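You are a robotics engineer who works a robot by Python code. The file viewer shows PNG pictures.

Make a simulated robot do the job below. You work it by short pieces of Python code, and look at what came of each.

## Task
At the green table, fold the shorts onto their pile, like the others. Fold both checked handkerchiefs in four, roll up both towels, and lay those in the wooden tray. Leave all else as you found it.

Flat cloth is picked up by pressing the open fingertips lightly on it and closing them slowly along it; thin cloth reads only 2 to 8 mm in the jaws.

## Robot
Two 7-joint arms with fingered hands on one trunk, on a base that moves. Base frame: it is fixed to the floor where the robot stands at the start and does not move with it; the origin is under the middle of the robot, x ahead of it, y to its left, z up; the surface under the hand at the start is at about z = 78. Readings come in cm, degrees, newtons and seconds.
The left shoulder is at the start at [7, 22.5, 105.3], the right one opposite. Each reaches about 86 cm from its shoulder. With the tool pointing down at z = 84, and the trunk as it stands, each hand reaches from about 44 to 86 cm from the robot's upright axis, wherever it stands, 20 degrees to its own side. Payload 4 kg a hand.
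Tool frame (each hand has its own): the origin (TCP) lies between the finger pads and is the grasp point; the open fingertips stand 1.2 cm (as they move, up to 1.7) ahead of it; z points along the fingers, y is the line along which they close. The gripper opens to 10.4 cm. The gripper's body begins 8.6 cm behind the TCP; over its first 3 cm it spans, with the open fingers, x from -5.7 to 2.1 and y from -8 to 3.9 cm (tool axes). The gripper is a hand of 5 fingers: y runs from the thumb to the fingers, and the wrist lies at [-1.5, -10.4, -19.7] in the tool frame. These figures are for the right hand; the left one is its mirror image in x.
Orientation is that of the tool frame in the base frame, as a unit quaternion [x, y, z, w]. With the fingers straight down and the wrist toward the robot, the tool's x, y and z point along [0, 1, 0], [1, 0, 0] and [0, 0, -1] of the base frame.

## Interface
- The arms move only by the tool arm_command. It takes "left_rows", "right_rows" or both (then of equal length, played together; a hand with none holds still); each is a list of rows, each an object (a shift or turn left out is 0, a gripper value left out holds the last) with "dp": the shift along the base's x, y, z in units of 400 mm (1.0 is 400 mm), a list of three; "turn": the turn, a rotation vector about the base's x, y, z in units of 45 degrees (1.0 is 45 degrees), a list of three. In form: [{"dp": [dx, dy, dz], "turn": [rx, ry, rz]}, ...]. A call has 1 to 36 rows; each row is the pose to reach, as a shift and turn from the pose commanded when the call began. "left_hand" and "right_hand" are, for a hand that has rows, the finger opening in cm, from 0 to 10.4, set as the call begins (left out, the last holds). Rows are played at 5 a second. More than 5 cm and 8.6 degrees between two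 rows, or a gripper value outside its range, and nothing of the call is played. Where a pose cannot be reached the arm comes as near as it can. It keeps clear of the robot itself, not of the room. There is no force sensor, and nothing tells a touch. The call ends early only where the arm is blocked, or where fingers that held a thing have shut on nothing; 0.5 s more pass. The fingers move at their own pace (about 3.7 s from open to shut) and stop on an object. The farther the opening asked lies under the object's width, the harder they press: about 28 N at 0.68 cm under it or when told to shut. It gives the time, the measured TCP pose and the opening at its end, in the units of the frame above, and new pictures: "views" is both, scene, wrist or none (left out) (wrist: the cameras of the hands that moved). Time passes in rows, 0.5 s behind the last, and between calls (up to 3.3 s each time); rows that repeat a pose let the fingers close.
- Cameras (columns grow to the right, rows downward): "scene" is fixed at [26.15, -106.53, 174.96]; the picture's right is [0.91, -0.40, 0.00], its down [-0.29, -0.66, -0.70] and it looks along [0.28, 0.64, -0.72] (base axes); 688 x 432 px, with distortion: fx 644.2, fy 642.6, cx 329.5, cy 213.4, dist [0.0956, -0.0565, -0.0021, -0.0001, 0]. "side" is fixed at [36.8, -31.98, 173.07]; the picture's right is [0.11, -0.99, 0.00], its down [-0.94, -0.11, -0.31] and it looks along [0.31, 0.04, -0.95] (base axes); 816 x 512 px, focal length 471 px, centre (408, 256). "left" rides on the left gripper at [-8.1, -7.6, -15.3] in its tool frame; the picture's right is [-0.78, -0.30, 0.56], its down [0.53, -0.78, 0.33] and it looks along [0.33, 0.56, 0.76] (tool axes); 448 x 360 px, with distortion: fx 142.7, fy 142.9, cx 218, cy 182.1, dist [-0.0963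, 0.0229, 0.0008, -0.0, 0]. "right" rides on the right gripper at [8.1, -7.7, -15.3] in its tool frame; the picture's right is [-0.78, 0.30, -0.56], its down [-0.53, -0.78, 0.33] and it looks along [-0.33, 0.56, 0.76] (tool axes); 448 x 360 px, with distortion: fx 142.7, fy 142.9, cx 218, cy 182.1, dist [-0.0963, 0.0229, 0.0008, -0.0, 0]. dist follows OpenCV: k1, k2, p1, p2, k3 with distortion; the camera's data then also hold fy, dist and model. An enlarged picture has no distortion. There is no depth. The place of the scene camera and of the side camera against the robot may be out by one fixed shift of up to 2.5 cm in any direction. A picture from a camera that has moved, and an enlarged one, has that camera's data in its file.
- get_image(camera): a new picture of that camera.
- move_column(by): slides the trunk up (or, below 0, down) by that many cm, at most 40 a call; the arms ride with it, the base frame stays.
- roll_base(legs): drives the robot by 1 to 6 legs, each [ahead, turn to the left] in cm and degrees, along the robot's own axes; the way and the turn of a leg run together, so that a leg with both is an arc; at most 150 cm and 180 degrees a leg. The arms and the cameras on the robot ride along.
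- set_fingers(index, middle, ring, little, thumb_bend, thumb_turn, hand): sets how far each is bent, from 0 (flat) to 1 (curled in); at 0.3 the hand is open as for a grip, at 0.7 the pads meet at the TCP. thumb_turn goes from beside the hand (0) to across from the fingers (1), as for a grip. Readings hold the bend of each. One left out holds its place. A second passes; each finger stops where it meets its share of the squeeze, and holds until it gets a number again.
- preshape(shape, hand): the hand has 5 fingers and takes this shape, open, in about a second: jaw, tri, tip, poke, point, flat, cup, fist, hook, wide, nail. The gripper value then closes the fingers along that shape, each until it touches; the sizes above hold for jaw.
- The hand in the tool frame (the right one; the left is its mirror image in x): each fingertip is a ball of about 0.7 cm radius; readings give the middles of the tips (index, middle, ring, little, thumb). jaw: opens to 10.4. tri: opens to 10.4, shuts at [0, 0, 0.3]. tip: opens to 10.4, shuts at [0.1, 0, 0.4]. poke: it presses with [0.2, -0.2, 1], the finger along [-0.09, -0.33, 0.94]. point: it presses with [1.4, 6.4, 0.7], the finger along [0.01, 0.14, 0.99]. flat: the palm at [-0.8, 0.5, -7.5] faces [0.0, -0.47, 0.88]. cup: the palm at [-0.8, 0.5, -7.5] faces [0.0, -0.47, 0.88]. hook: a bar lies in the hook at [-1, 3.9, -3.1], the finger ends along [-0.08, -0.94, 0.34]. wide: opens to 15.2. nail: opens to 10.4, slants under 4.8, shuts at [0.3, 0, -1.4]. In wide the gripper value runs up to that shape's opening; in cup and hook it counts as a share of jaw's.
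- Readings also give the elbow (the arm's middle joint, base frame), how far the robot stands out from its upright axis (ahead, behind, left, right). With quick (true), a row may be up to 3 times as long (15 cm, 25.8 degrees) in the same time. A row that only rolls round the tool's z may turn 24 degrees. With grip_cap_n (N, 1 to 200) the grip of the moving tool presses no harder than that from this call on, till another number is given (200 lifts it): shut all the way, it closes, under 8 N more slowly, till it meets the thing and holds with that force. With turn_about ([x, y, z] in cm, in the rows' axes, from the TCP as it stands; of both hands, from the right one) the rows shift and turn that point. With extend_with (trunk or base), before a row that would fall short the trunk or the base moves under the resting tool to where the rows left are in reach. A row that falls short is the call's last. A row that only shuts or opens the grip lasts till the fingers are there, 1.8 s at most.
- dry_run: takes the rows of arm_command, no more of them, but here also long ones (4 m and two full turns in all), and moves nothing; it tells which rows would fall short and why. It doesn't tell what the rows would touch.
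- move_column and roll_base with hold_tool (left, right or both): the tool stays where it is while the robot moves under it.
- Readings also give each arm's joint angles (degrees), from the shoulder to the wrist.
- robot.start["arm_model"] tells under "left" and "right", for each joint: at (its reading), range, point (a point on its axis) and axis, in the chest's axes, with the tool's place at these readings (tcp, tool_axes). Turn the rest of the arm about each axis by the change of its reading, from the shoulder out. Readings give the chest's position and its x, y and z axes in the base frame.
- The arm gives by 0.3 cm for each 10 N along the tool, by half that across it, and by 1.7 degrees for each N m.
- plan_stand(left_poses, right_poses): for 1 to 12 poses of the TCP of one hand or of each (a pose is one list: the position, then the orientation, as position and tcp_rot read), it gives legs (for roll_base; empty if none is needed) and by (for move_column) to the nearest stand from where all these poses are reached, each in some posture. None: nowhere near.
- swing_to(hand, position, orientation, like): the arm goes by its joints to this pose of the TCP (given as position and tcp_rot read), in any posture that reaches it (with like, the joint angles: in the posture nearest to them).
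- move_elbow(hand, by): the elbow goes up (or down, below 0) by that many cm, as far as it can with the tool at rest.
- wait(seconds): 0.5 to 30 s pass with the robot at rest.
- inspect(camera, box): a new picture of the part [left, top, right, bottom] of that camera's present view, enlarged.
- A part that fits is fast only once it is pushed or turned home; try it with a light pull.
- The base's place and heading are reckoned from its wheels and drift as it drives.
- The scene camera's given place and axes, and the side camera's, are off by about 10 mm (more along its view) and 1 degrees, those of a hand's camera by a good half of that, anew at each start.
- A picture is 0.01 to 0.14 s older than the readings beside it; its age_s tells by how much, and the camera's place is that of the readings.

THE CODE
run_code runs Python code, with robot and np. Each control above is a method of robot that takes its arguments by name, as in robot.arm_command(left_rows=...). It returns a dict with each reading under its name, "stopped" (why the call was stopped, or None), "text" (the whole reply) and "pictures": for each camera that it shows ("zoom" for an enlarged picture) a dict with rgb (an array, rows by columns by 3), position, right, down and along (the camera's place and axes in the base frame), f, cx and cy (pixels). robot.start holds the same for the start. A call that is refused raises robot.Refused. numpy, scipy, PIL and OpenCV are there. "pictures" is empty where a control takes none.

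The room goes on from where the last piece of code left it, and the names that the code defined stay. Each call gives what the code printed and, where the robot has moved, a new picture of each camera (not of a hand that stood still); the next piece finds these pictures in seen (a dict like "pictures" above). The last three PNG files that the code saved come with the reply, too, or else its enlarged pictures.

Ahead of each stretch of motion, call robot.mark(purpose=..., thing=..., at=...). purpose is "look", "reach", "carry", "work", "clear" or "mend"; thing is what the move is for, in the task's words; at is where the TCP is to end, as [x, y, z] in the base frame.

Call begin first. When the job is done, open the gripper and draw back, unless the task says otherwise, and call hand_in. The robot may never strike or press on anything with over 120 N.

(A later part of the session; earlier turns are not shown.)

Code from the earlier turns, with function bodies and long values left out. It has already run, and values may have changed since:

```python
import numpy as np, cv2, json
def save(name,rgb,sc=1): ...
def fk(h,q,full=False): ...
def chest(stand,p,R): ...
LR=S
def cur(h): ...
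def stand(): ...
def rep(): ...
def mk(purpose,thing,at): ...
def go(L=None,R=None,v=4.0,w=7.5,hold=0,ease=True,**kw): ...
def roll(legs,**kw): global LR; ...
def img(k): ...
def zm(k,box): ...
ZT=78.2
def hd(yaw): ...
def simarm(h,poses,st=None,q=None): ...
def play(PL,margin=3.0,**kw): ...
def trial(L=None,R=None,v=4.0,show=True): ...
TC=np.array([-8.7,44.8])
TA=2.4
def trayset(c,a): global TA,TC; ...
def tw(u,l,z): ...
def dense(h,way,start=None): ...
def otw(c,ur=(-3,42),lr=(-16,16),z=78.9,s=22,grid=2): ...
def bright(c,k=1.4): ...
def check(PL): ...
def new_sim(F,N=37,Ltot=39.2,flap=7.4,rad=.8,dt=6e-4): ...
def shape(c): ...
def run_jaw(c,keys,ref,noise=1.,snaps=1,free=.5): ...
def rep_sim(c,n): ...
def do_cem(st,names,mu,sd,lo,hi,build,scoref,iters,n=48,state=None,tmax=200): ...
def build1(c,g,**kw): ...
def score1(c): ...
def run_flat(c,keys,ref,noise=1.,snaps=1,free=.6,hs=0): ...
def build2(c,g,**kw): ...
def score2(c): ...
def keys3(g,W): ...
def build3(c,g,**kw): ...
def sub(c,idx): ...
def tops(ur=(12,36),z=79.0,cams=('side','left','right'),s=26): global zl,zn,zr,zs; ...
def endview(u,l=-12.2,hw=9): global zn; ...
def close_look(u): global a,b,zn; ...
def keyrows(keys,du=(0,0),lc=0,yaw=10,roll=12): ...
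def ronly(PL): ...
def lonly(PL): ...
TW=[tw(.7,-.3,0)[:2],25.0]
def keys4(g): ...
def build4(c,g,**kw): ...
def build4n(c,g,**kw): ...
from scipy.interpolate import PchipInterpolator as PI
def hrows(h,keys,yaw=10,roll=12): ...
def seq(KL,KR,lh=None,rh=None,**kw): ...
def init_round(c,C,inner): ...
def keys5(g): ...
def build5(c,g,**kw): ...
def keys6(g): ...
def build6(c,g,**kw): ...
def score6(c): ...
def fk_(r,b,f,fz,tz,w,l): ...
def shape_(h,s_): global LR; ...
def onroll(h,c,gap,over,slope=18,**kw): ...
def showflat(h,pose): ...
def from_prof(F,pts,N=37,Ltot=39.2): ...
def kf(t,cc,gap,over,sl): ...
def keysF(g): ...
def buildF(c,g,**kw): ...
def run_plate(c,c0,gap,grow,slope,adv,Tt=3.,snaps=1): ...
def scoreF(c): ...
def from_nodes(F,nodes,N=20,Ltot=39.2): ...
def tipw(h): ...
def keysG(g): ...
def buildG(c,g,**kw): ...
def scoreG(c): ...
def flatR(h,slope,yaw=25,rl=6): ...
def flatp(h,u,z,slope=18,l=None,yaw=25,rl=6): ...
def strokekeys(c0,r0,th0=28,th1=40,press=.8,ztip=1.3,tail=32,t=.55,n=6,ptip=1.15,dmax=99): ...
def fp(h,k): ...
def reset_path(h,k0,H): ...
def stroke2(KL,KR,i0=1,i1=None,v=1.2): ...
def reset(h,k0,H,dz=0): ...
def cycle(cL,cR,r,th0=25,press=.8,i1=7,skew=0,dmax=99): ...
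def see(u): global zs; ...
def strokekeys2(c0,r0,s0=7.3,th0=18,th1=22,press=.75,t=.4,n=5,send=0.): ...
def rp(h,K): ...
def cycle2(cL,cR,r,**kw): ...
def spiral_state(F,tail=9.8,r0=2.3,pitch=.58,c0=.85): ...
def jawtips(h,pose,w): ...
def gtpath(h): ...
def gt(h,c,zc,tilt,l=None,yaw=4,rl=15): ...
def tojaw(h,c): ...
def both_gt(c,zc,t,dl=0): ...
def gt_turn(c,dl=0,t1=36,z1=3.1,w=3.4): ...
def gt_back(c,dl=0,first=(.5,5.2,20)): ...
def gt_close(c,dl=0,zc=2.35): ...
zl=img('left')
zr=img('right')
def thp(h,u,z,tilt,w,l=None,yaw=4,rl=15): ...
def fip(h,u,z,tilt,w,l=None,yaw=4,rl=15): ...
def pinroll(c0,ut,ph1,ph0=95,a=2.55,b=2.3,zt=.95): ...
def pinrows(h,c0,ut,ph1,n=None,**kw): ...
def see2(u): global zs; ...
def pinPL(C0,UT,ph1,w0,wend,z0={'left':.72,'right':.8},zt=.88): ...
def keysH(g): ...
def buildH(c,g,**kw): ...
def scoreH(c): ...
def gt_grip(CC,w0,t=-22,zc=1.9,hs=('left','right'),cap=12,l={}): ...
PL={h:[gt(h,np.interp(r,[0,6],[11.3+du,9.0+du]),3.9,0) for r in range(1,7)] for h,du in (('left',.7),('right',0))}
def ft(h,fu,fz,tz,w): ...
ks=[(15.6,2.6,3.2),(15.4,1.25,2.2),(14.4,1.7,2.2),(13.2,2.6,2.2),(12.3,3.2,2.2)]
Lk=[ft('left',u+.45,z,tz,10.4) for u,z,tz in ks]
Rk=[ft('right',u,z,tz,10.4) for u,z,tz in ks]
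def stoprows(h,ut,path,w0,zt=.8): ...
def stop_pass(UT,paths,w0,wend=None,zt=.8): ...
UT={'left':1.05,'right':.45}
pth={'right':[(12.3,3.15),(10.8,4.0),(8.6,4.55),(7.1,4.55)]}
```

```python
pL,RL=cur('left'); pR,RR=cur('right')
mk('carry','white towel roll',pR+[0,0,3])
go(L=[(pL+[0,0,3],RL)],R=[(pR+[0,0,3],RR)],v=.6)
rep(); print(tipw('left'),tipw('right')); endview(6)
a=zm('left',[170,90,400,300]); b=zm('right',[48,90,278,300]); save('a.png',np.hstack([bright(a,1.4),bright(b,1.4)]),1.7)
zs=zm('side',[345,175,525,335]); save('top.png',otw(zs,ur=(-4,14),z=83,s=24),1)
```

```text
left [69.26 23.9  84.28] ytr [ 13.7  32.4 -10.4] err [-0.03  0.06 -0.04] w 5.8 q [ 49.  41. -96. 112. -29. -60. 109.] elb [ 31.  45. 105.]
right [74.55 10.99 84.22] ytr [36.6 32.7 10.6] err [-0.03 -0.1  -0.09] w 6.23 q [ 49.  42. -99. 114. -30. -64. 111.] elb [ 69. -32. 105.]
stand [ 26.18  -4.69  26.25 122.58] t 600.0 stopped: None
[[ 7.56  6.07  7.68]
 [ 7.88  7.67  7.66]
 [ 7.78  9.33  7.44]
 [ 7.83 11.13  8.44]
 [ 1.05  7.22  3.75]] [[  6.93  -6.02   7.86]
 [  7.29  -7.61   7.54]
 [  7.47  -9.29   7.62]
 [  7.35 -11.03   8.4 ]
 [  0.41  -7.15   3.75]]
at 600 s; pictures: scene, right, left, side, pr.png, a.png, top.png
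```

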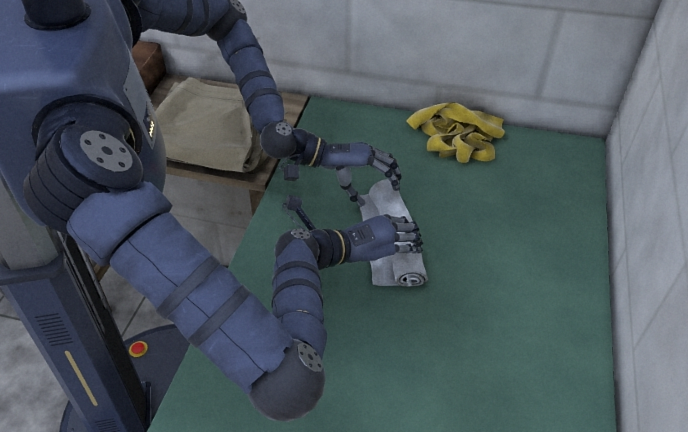

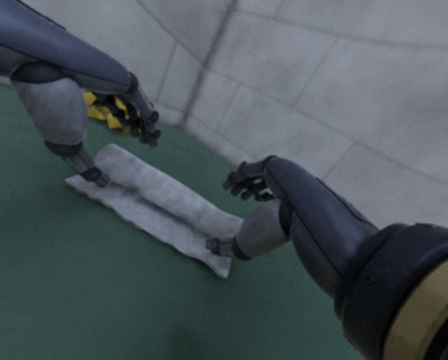

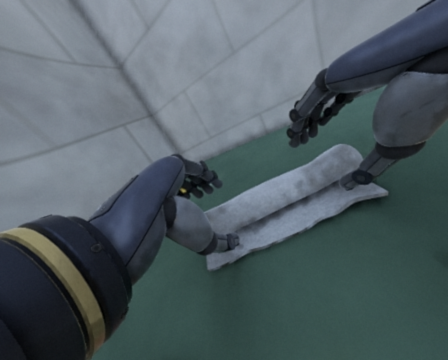

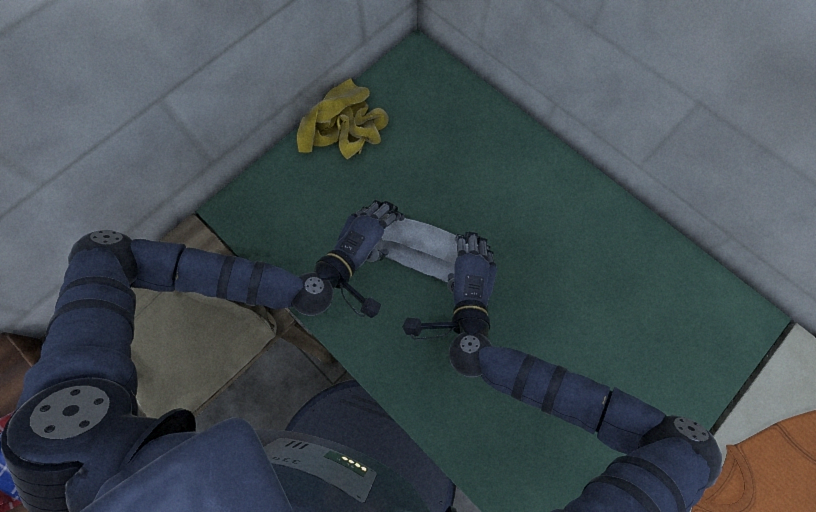

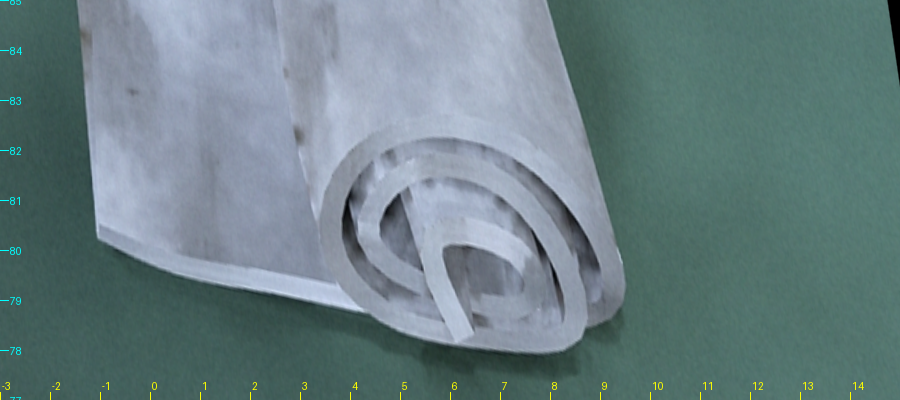

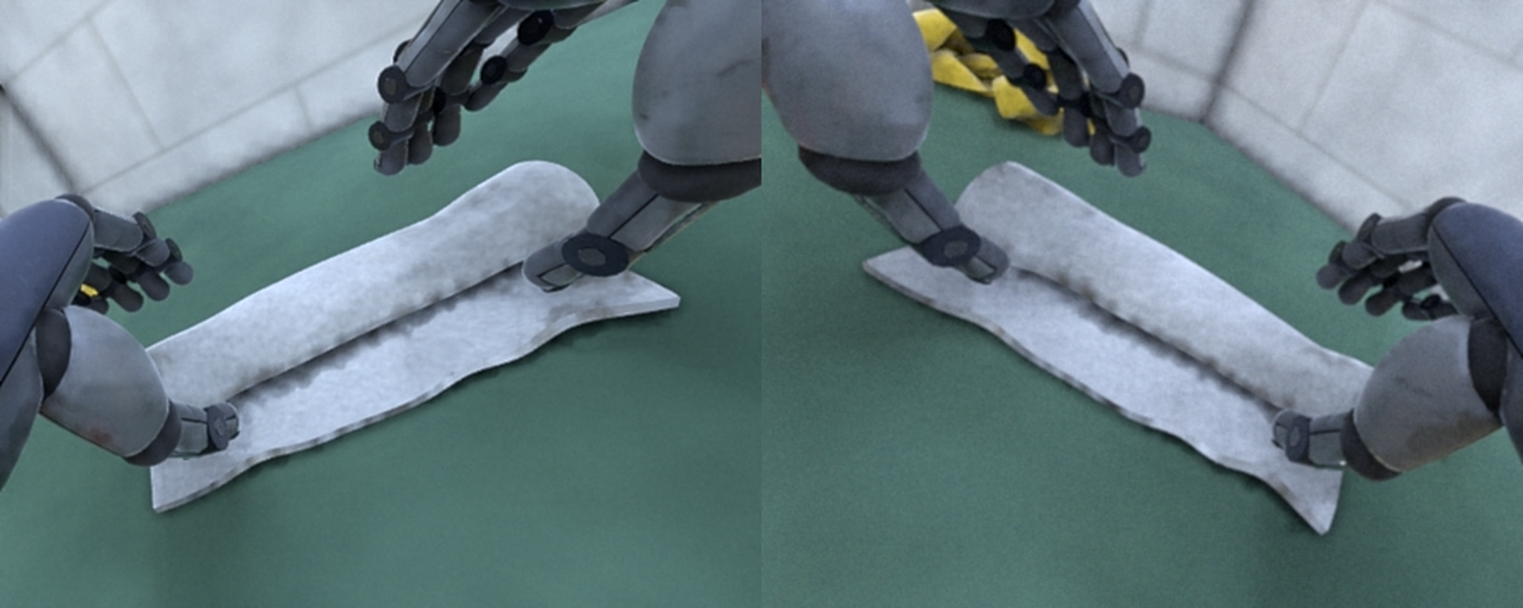

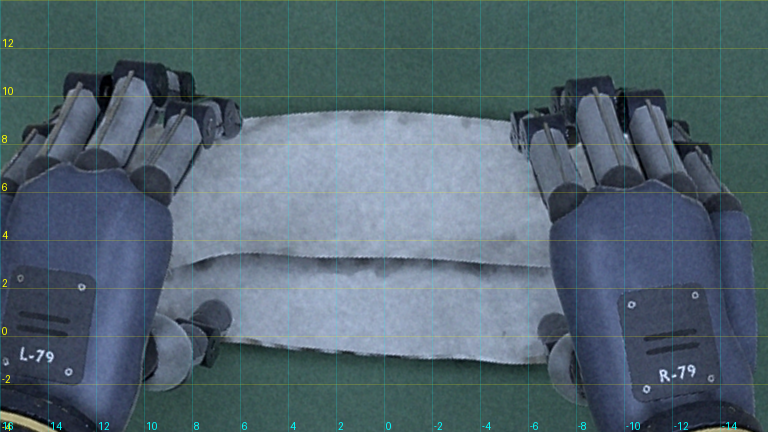

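```python
def tip_pass(C0,w,H=4.6,a=3.1,pre=True,upto=None,v=.75):
    dz=H-4.5; da=a-3.1
    ks=[(4.3+da,3.0,3.2),(3.9+da,1.25,2.3),(2.9+da,1.7,2.3),(1.7+da*.7,2.6+dz*.3,2.3),(.8+da*.5,3.2+dz*.6,2.3),(-.7+da*.3,4.0+dz,2.4),(-2.9,4.55+dz,2.6),(-4.3,4.55+dz,2.6)][:upto]
    if pre: ks=[(3.6+da,6.2,4.2)]+ks
    W={h[0].upper():[ft(h,C0[h]+u,z,tz,w) for u,z,tz in ks] for h in C0}
    mk('work','roll up the towel',W['R'][-1][0]); go(**W,v=[1.2]*(2+pre)+[v]*(len(ks)-2-pre),w=6,lh=w,rh=w)
tip_pass({'left':6.8,'right':6.35},9.0)
rep(); print(tipw('left'),tipw('right')); endview(3); zs=zm('side',[345,175,525,335]); save('top.png',otw(zs,ur=(-8,10),z=80,s=24),1)
a=zm('left',[170,90,400,300]); b=zm('right',[48,90,278,300]); save('a.png',np.hstack([bright(a,1.4),bright(b,1.4)]),1.7)
```

```text
left [62.95 20.82 82.18] ytr [ 17.6  13.9 -13.5] err [-0.01  0.03 -0.08] w 9.04 q [  52.   43. -100.  121.   -8.  -63.  104.] elb [ 31.  46. 107.]
right [68.31  8.18 82.17] ytr [32.4 14.1 13.7] err [ 0.01 -0.08 -0.09] w 8.96 q [  52.   44. -101.  123.  -10.  -66.  107.] elb [ 69. -32. 107.]
stand [ 26.18  -4.69  26.25 122.63] t 604.4 stopped: None
[[ 2.27  5.78  4.93]
 [ 2.52  7.4   4.57]
 [ 2.64  9.19  4.59]
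 [ 2.47 10.94  5.86]
 [-7.82  7.11  2.44]] [[  1.8   -5.8    5.  ]
 [  2.01  -7.5    4.53]
 [  2.21  -9.12   4.54]
 [  1.98 -11.17   5.7 ]
 [ -8.3   -7.14   2.45]]
at 605 s; pictures: scene, right, left, side, pr.png, top.png, a.png
```

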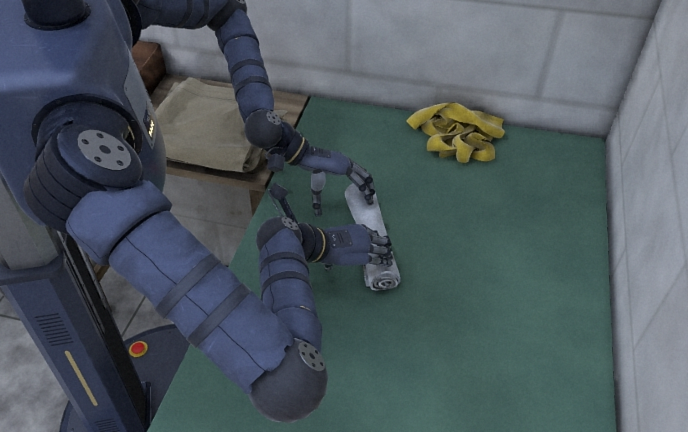

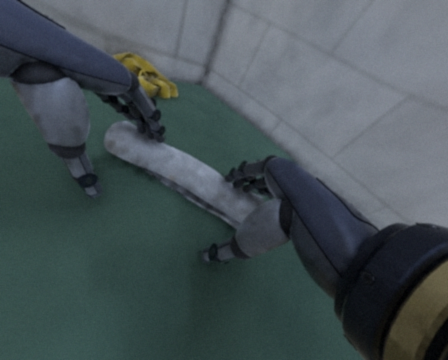

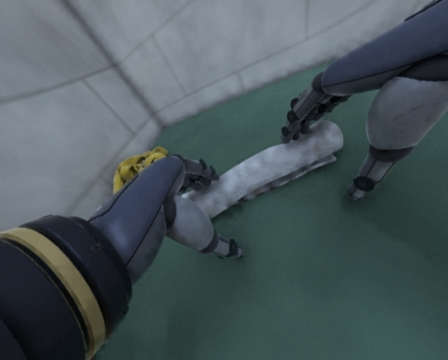

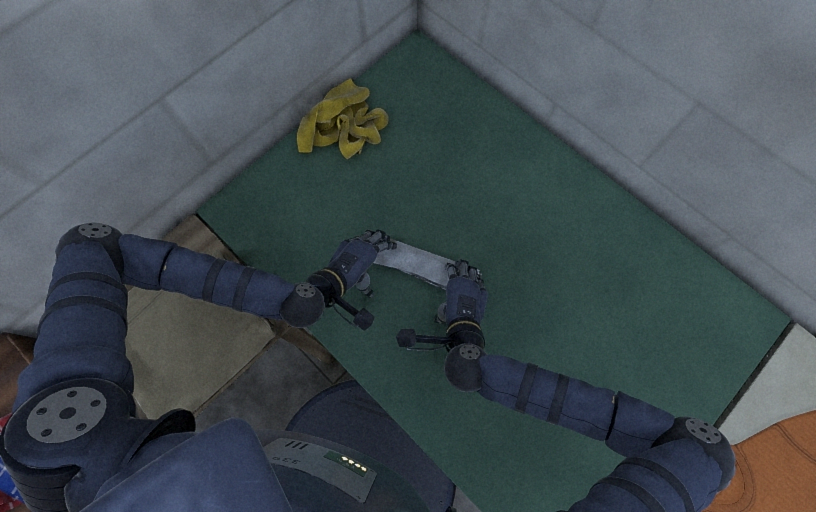

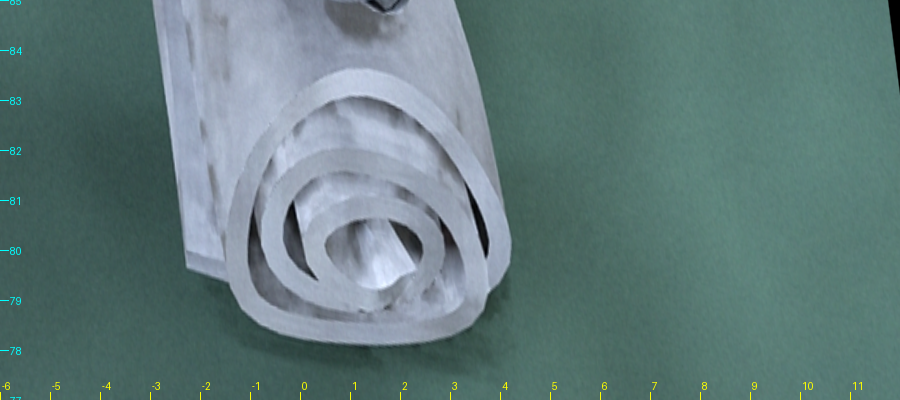

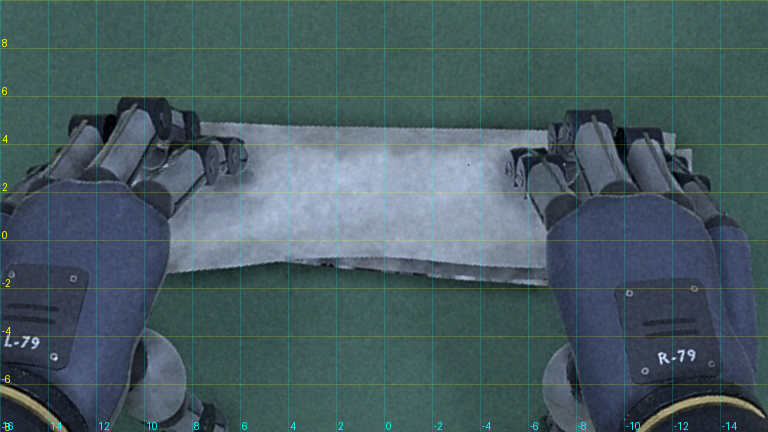

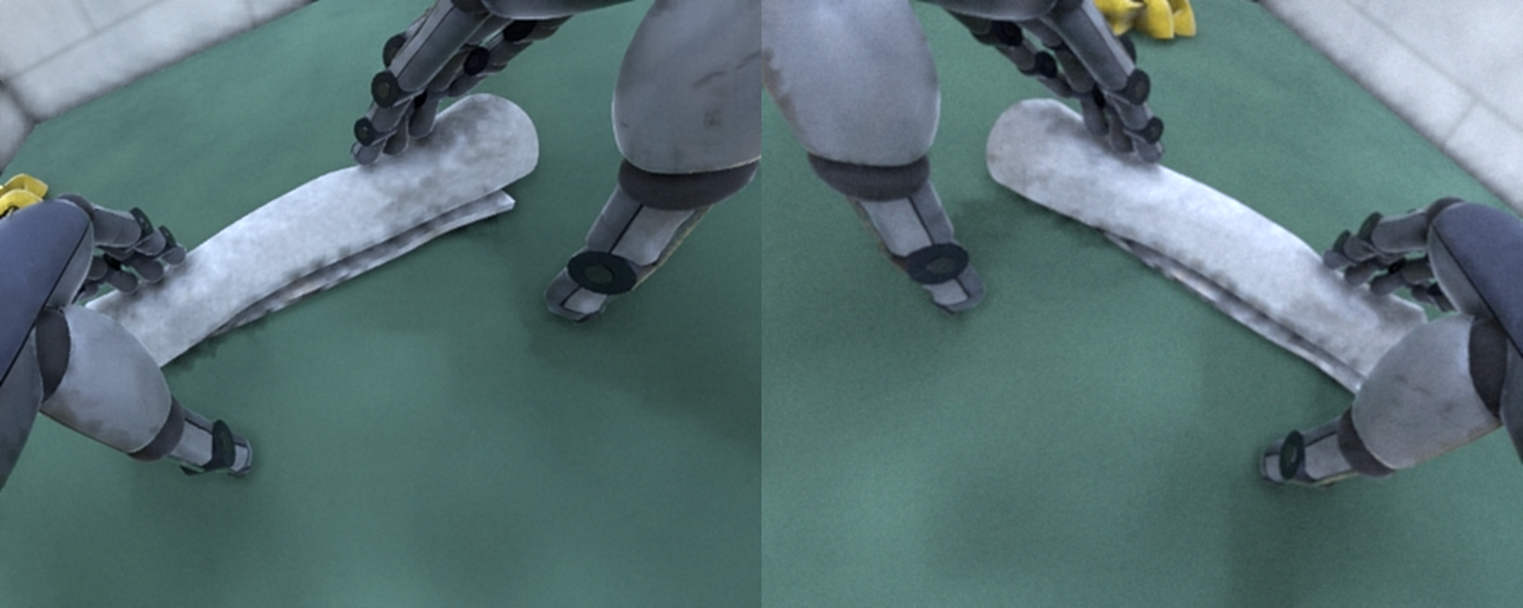

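```python
def cg(h,c,zc,t=8,l=None): return gt(h,c,zc,t,l={'left':5.6,'right':-6.4}[h] if l is None else l,yaw=8,rl=17)
print(jawtips('right',cg('right',1.5,1.5),9)); print(jawtips('right',cg('right',1.5,1.5),3))
def cradle(h,c,l=None,zc=1.5):
    p,R=cur(h); k=h[0].upper()
    mk('reach','towel roll',cg(h,c,zc,l=l)[0])
    go(**{k:[(p+[0,0,2.0],R),cg(h,c-.5,6.2,12,l),cg(h,c,3.5,8,l),cg(h,c,zc+.05,8,l)]},v=[1.5,2,1.5,1])
    play({h:[cg(h,c,z,8,l) for z in np.linspace(zc+.05,zc-.1,12)]},grip_cap_n=5,**{h[0]+'h':2.6})
cradle('right',1.45)
rep(); print(tipw('right')); endview(2)
a=zm('left',[170,90,400,300]); b=zm('right',[48,90,278,300]); save('a.png',np.hstack([bright(a,1.4),bright(b,1.4)]),1.7)
```

```text
i(6.6,-5.1,2.3) m(6.8,-6.7,1.8) r(7.2,-8.4,1.8) l(7.4,-10.1,2.6) th(-3.7,-7.1,0.8) cam(-8.8,-4.3,17.5) wr(-10.2,-15.1,18.7)
i(3.6,-5.5,1.9) m(3.9,-7.1,1.4) r(4.3,-8.8,1.4) l(4.5,-10.5,2.2) th(-0.7,-6.7,1.2) cam(-8.8,-4.3,17.5) wr(-10.2,-15.1,18.7)
left [62.98 20.8  82.2 ] ytr [ 17.6  13.9 -13.7] err [ 0.02  0.01 -0.06] w 9.04 q [  52.   43. -100.  121.   -8.  -63.  104.] elb [ 31.  46. 107.]
right [72.46 10.52 79.92] ytr [35.4  8.3 15.5] err [ 0.03 -0.02 -0.  ] w 2.09 q [  57.   42. -101.  111.    4.  -51.  102.] elb [ 71. -31. 108.]
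stand [ 26.17  -4.69  26.25 122.6 ] t 610.9 stopped: None
[[  3.    -5.53   1.72]
 [  3.26  -7.18   1.32]
 [  3.07  -9.01   1.13]
 [  3.26 -10.66   1.87]
 [ -0.64  -6.65   1.17]]
at 611 s; pictures: scene, right, side, pr.png, a.png
```

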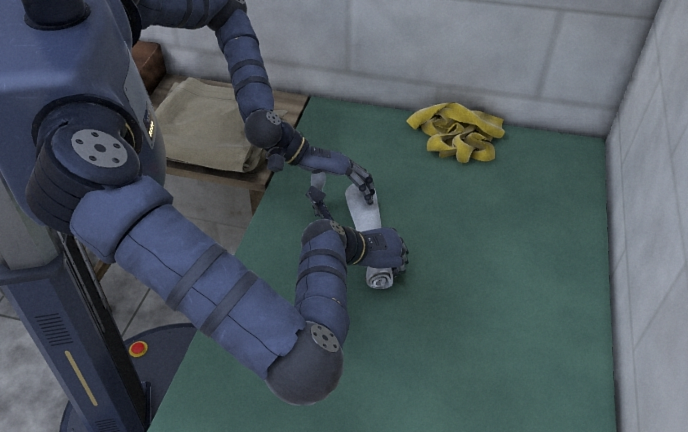

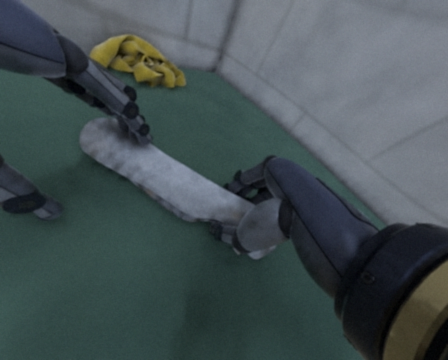

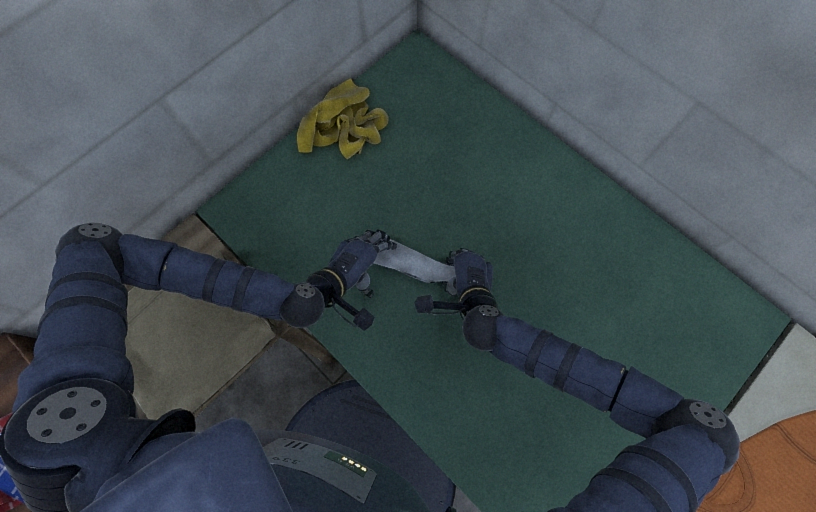

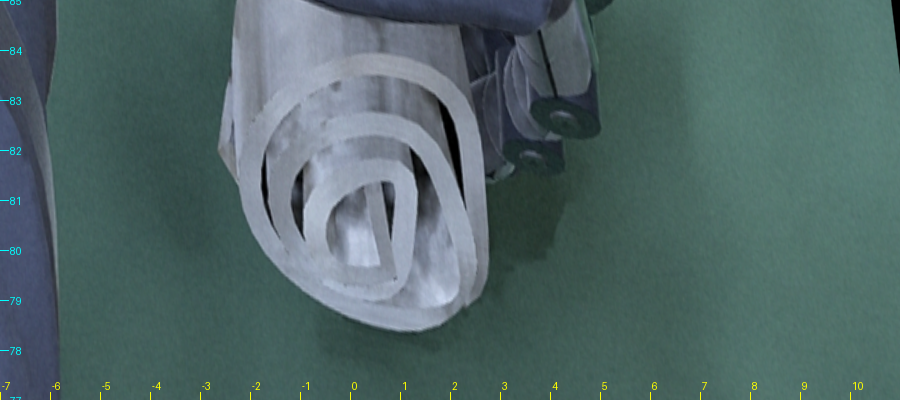

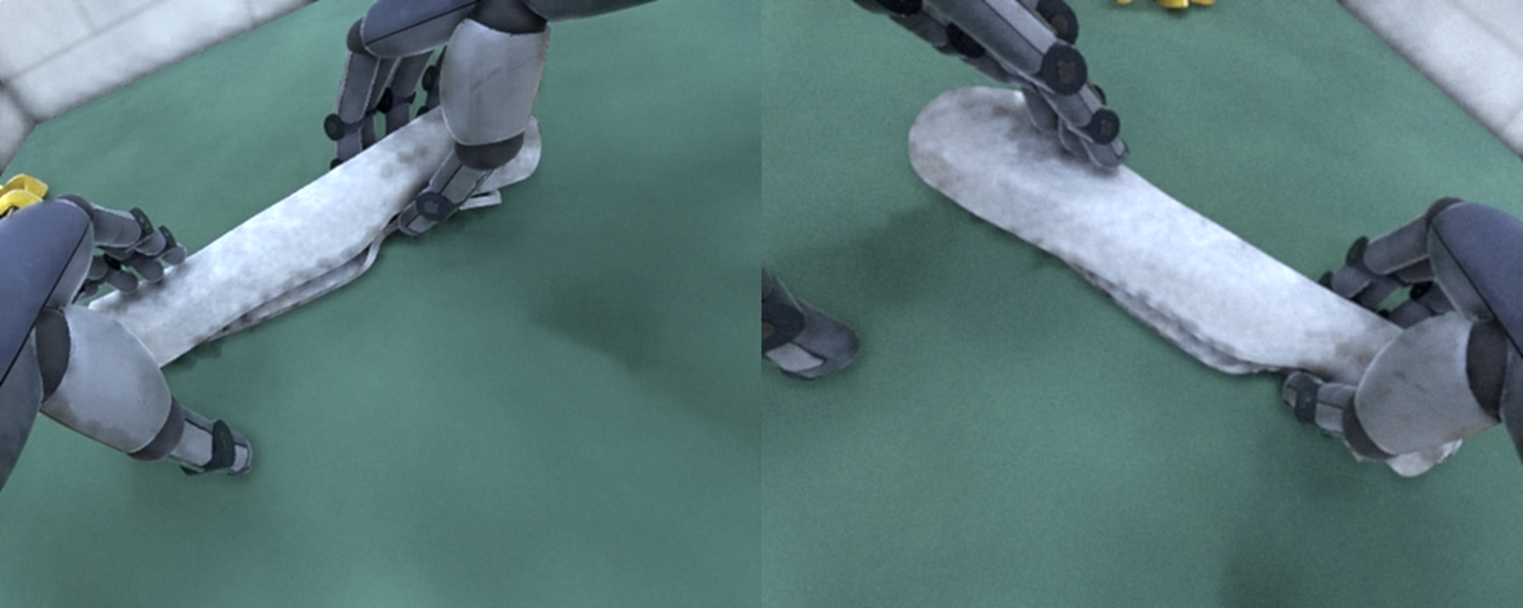

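```python
cradle('left',1.75)
print(LR['left_gripper_width'],tipw('left'))
pL,RL=cur('left'); pR,RR=cur('right')
mk('carry','white towel roll',pR+[0,0,4])
go(L=[(pL+[0,0,4],RL)],R=[(pR+[0,0,4],RR)],v=.9)
rep(); endview(2)
a=zm('left',[170,90,400,300]); b=zm('right',[48,90,278,300]); save('a.png',np.hstack([bright(a,1.4),bright(b,1.4)]),1.7)
```

```text
1.76 [[ 3.23  4.78  1.86]
 [ 3.47  6.5   1.49]
 [ 3.22  8.13  1.22]
 [ 3.42  9.96  2.06]
 [-0.47  5.8   1.23]]
left [67.54 21.73 83.87] ytr [ 14.6   8.3 -15.3] err [-0.02  0.04 -0.05] w 1.66 q [ 61.  42. -99. 114.  11. -52.  96.] elb [ 34.  47. 110.]
right [72.43 10.45 83.81] ytr [35.4  8.3 15.5] err [-0.01 -0.08 -0.11] w 1.73 q [ 61.  44. -99. 116.   9. -54.  99.] elb [ 71. -31. 110.]
stand [ 26.19  -4.68  26.25 122.67] t 618.7 stopped: None
at 619 s; pictures: scene, right, left, side, pr.png, a.png
```

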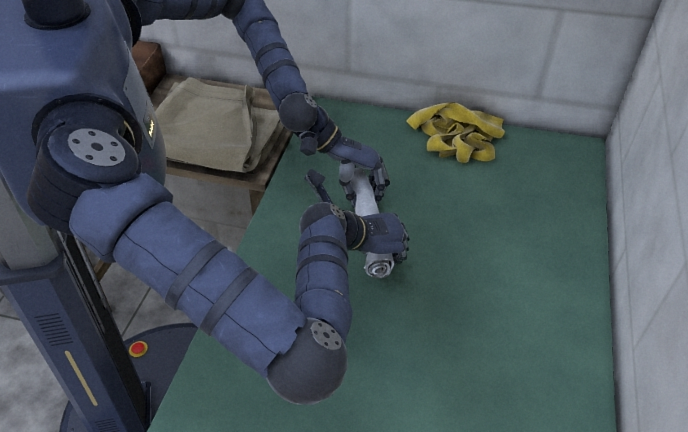

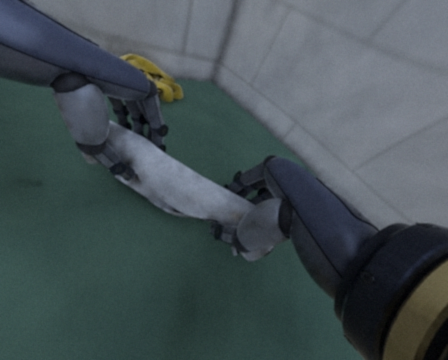

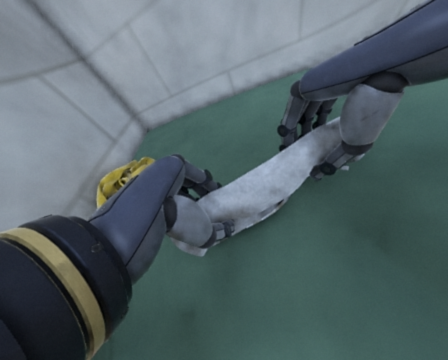

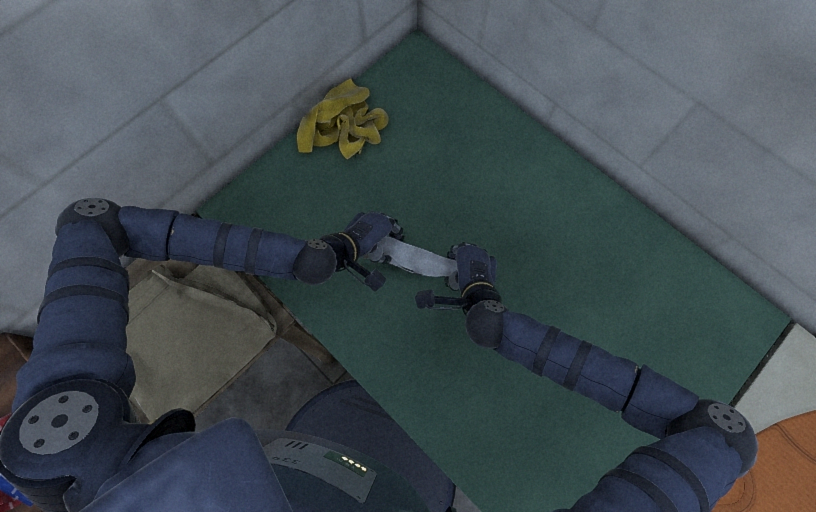

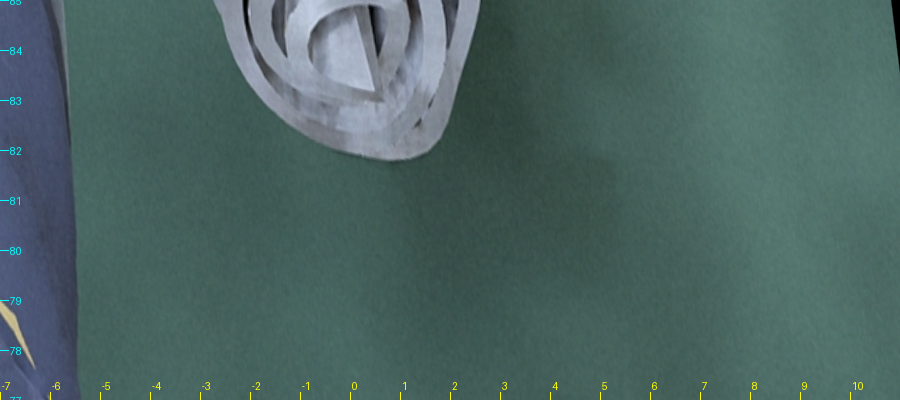

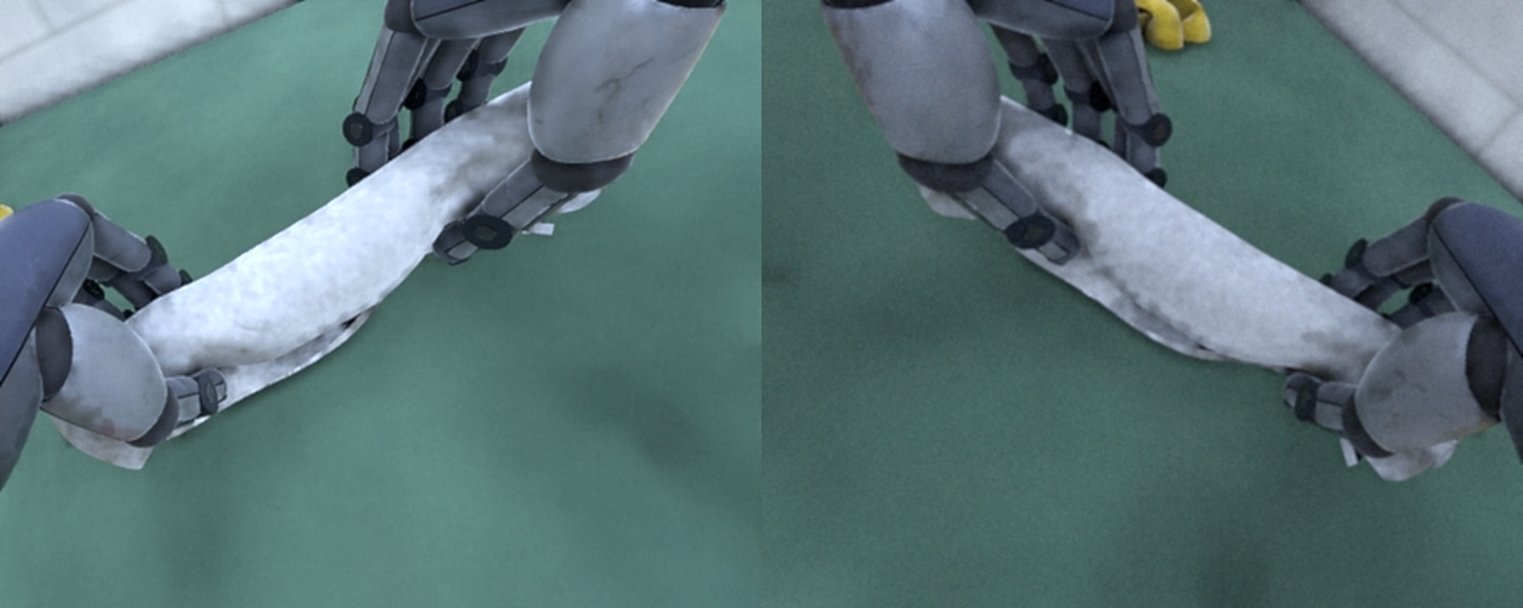

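```python
TW_W=[TW[0].copy(),TW[1]]
def with_tw(o,a,fn):
    old=[TW[0],TW[1]]; TW[0],TW[1]=np.array(o,float),a
    try: return fn()
    finally: TW[0],TW[1]=old
for H in (100,108,116,124):
    s2=stand().copy(); s2[2]=H; out=[]
    for h in ('left','right'):
        st0=with_tw(np.array(s2[:2])+hd(H)[:2]*47.3,H,lambda:cg(h,0,20))
        W=with_tw((-8.7,44.8),92.4,lambda:[cg(h,3,16,15),cg(h,10.3,4,15)])
        q,el,w=simarm(h,dense(h,[st0]*4+W,start=st0),st=s2)
        pc,Rr=chest(s2,*W[-1]); err=np.linalg.norm(fk(h,q)[0]-pc); out.append((q.round(),el.round(),w,round(err,1)))
    print(H,*out,sep='\n   ')
```

```text
100
   (array([ 60.,  51., -86.,  68., 122., -15., -31.]), array([-25.,  13., 112.]), (np.float64(6.4), 'wrist/tray', 25), np.float64(0.0))
   (array([ 64., -10., -99.,  51.,  15., -48., 100.]), array([ 34.,  33., 108.]), (np.float64(6.4), 'wrist/tray', 24), np.float64(0.0))
108
   (array([ 62.,  38., -86.,  58., 121., -20., -34.]), array([-23.,  12., 110.]), (np.float64(6.4), 'wrist/tray', 23), np.float64(0.0))
   (array([ 65.,   2., -98.,  63.,  13., -54., 105.]), array([ 35.,  37., 108.]), (np.float64(6.4), 'wrist/tray', 22), np.float64(0.0))
116
   (array([ 64.,  23., -85.,  45., 123., -26., -40.]), array([-19.,  12., 109.]), (np.float64(6.4), 'wrist/tray', 21), np.float64(0.0))
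   (array([ 65.,  13., -98.,  73.,  11., -59., 110.]), array([ 36.,  40., 109.]), (np.float64(6.4), 'wrist/tray', 20), np.float64(0.0))
124
   (array([ 65.,   4., -78.,  23., 125., -35., -53.]), array([-14.,  13., 109.]), (np.float64(6.4), 'wrist/tray', 21), np.float64(0.0))
   (array([ 64.,  25., -97.,  82.,  10., -63., 114.]), array([ 35.,  43., 109.]), (np.float64(6.4), 'wrist/tray', 19), np.float64(0.0))
at 619 s; pictures: none, as the robot has not moved
```

```python
Lk=[cg('left',2,12,10),cg('left',3,20,12)]; Rk=[cg('right',1.9,12,10),cg('right',3,20,12)]
mk('carry','white towel roll',np.array([-2.7,48,94.]))
go(L=Lk,R=Rk,v=3)
roll([(0,80)]); rep()
trayset((-8.7,44.8),2.4)
cl=img('left'); cr=img('right')
save('a.png',np.hstack([bright(cl,1.3),bright(cr,1.3)]),1.8)
```

```text
left [ 4.15 40.57 98.44] ytr [ 97.3  12.1 -15. ] err [0. 0. 0.] w 1.55 q [ 78.  45. -93. 126.  29. -62.  90.] elb [-26.   9. 117.]
right [15.73 44.44 98.33] ytr [120.4  12.4  14.8] err [0. 0. 0.] w 1.73 q [ 78.  48. -93. 128.  27. -63.  92.] elb [ 59.  39. 117.]
stand [ 26.21  -4.64 110.05 122.62] t 624.5 stopped: None
at 624 s; pictures: scene, right, left, side, a.png
```

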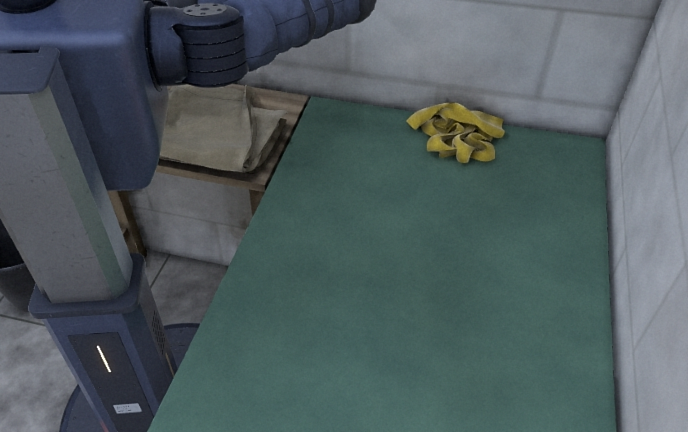

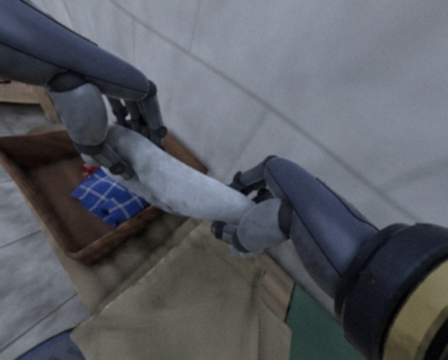

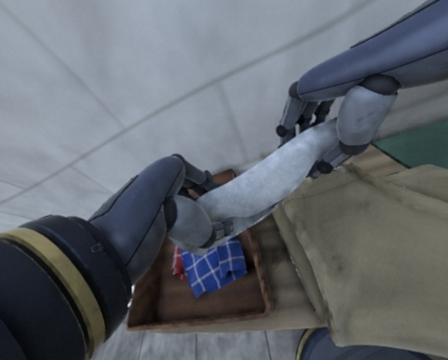

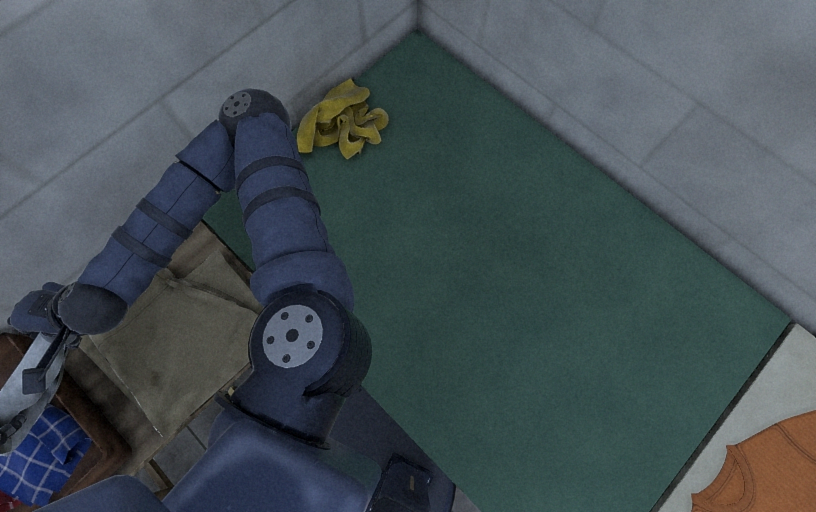

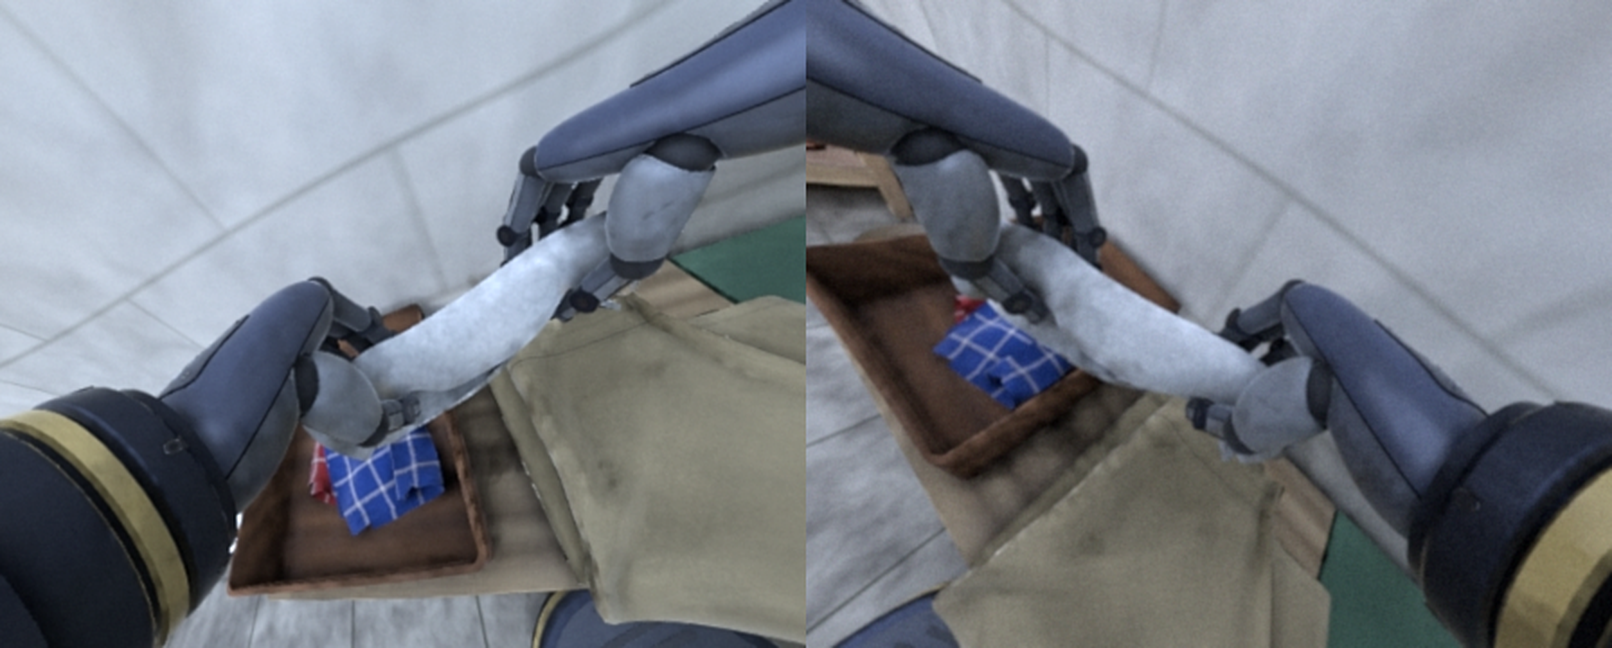

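```python
def trayview(z=86.4,s=16):
    global zl,zr
    zl=zm('left',[60,110,400,360]); zr=zm('right',[0,60,330,330])
    out=[with_tw(TC,90,lambda:otw(c,ur=(-20,20),lr=(-18,18),z=z,s=s)) for c in (zl,zr)]
    return np.hstack(out)
save('top.png',np.vstack([trayview(86.4),trayview(81.)]),1.2)
```

```text
at 624 s; pictures: top.png
```

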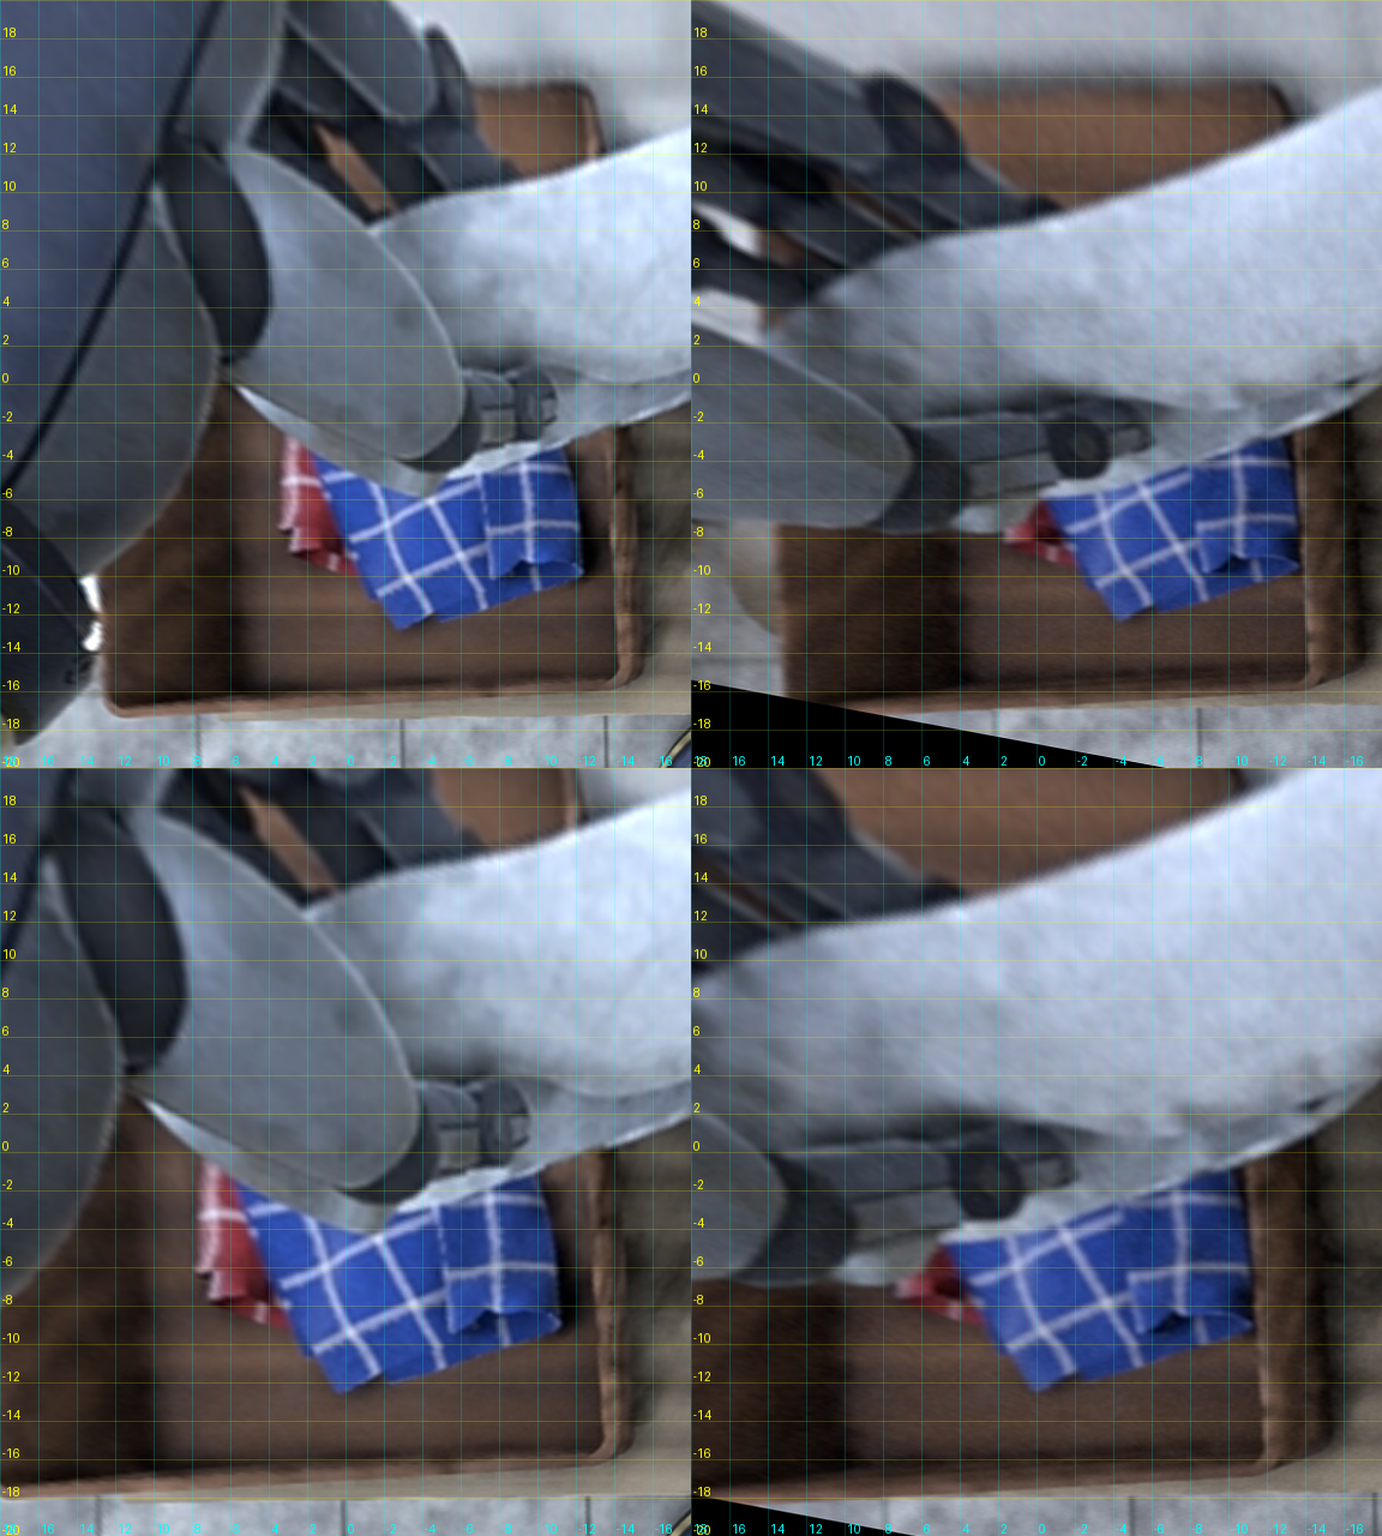

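```python
trayset((-8.9,44.0),2.8); TW[0],TW[1]=TC.copy(),90+TA
def cg2(u,z,t,dl=0,sp=6.0): return cg('left',u,z-ZT,t,l=sp+dl),cg('right',u,z-ZT,t,l=-sp+dl)
a,b=cg2(4,93.5,15)
trial([a],[b],v=3); mk('carry','white towel roll',cg2(10,83,15)[1][0]); go(L=[a],R=[b],v=3); rep()
def trayview(z=86.4,s=18,ur=(-18,19)):
    global zl,zr
    zl=zm('left',[90,100,448,360]); zr=zm('right',[0,100,358,360])
    return np.hstack([otw(c,ur=ur,lr=(-18,18),z=z,s=s) for c in (zl,zr)])
save('top.png',np.vstack([trayview(86.4),trayview(81.)]),1.1)
cl=img('left'); cr=img('right'); save('a.png',np.hstack([bright(cl,1.4),bright(cr,1.4)]),1.8)
```

```text
9 rows: every row is in reach
    left [  88.   53. -112.   88.  108.  -14.   -3.] [-28.   5. 121.] (np.float64(17.7), 'wrist/tray', 8)
    right [ 72.   8. -93.  90.  19. -77. 105.] [ 37.  40. 113.] (np.float64(12.4), 'elbow/wallL', 4)
left [-15.26  47.66  93.77] ytr [ 80.7  15.4 -14.5] err [-0.09 -0.01 -0.05] w 1.55 q [  85.   54. -107.   88.  104.  -16.   -0.] elb [-29.   5. 120.]
right [-3.11 48.18 93.81] ytr [105.1  15.4  14.1] err [-0.09 -0.09 -0.01] w 1.26 q [ 72.   8. -93.  90.  19. -77. 104.] elb [ 37.  40. 113.]
stand [ 26.13  -4.68 109.95 122.59] t 626.7 stopped: None
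at 627 s; pictures: scene, right, left, side, top.png, a.png
```

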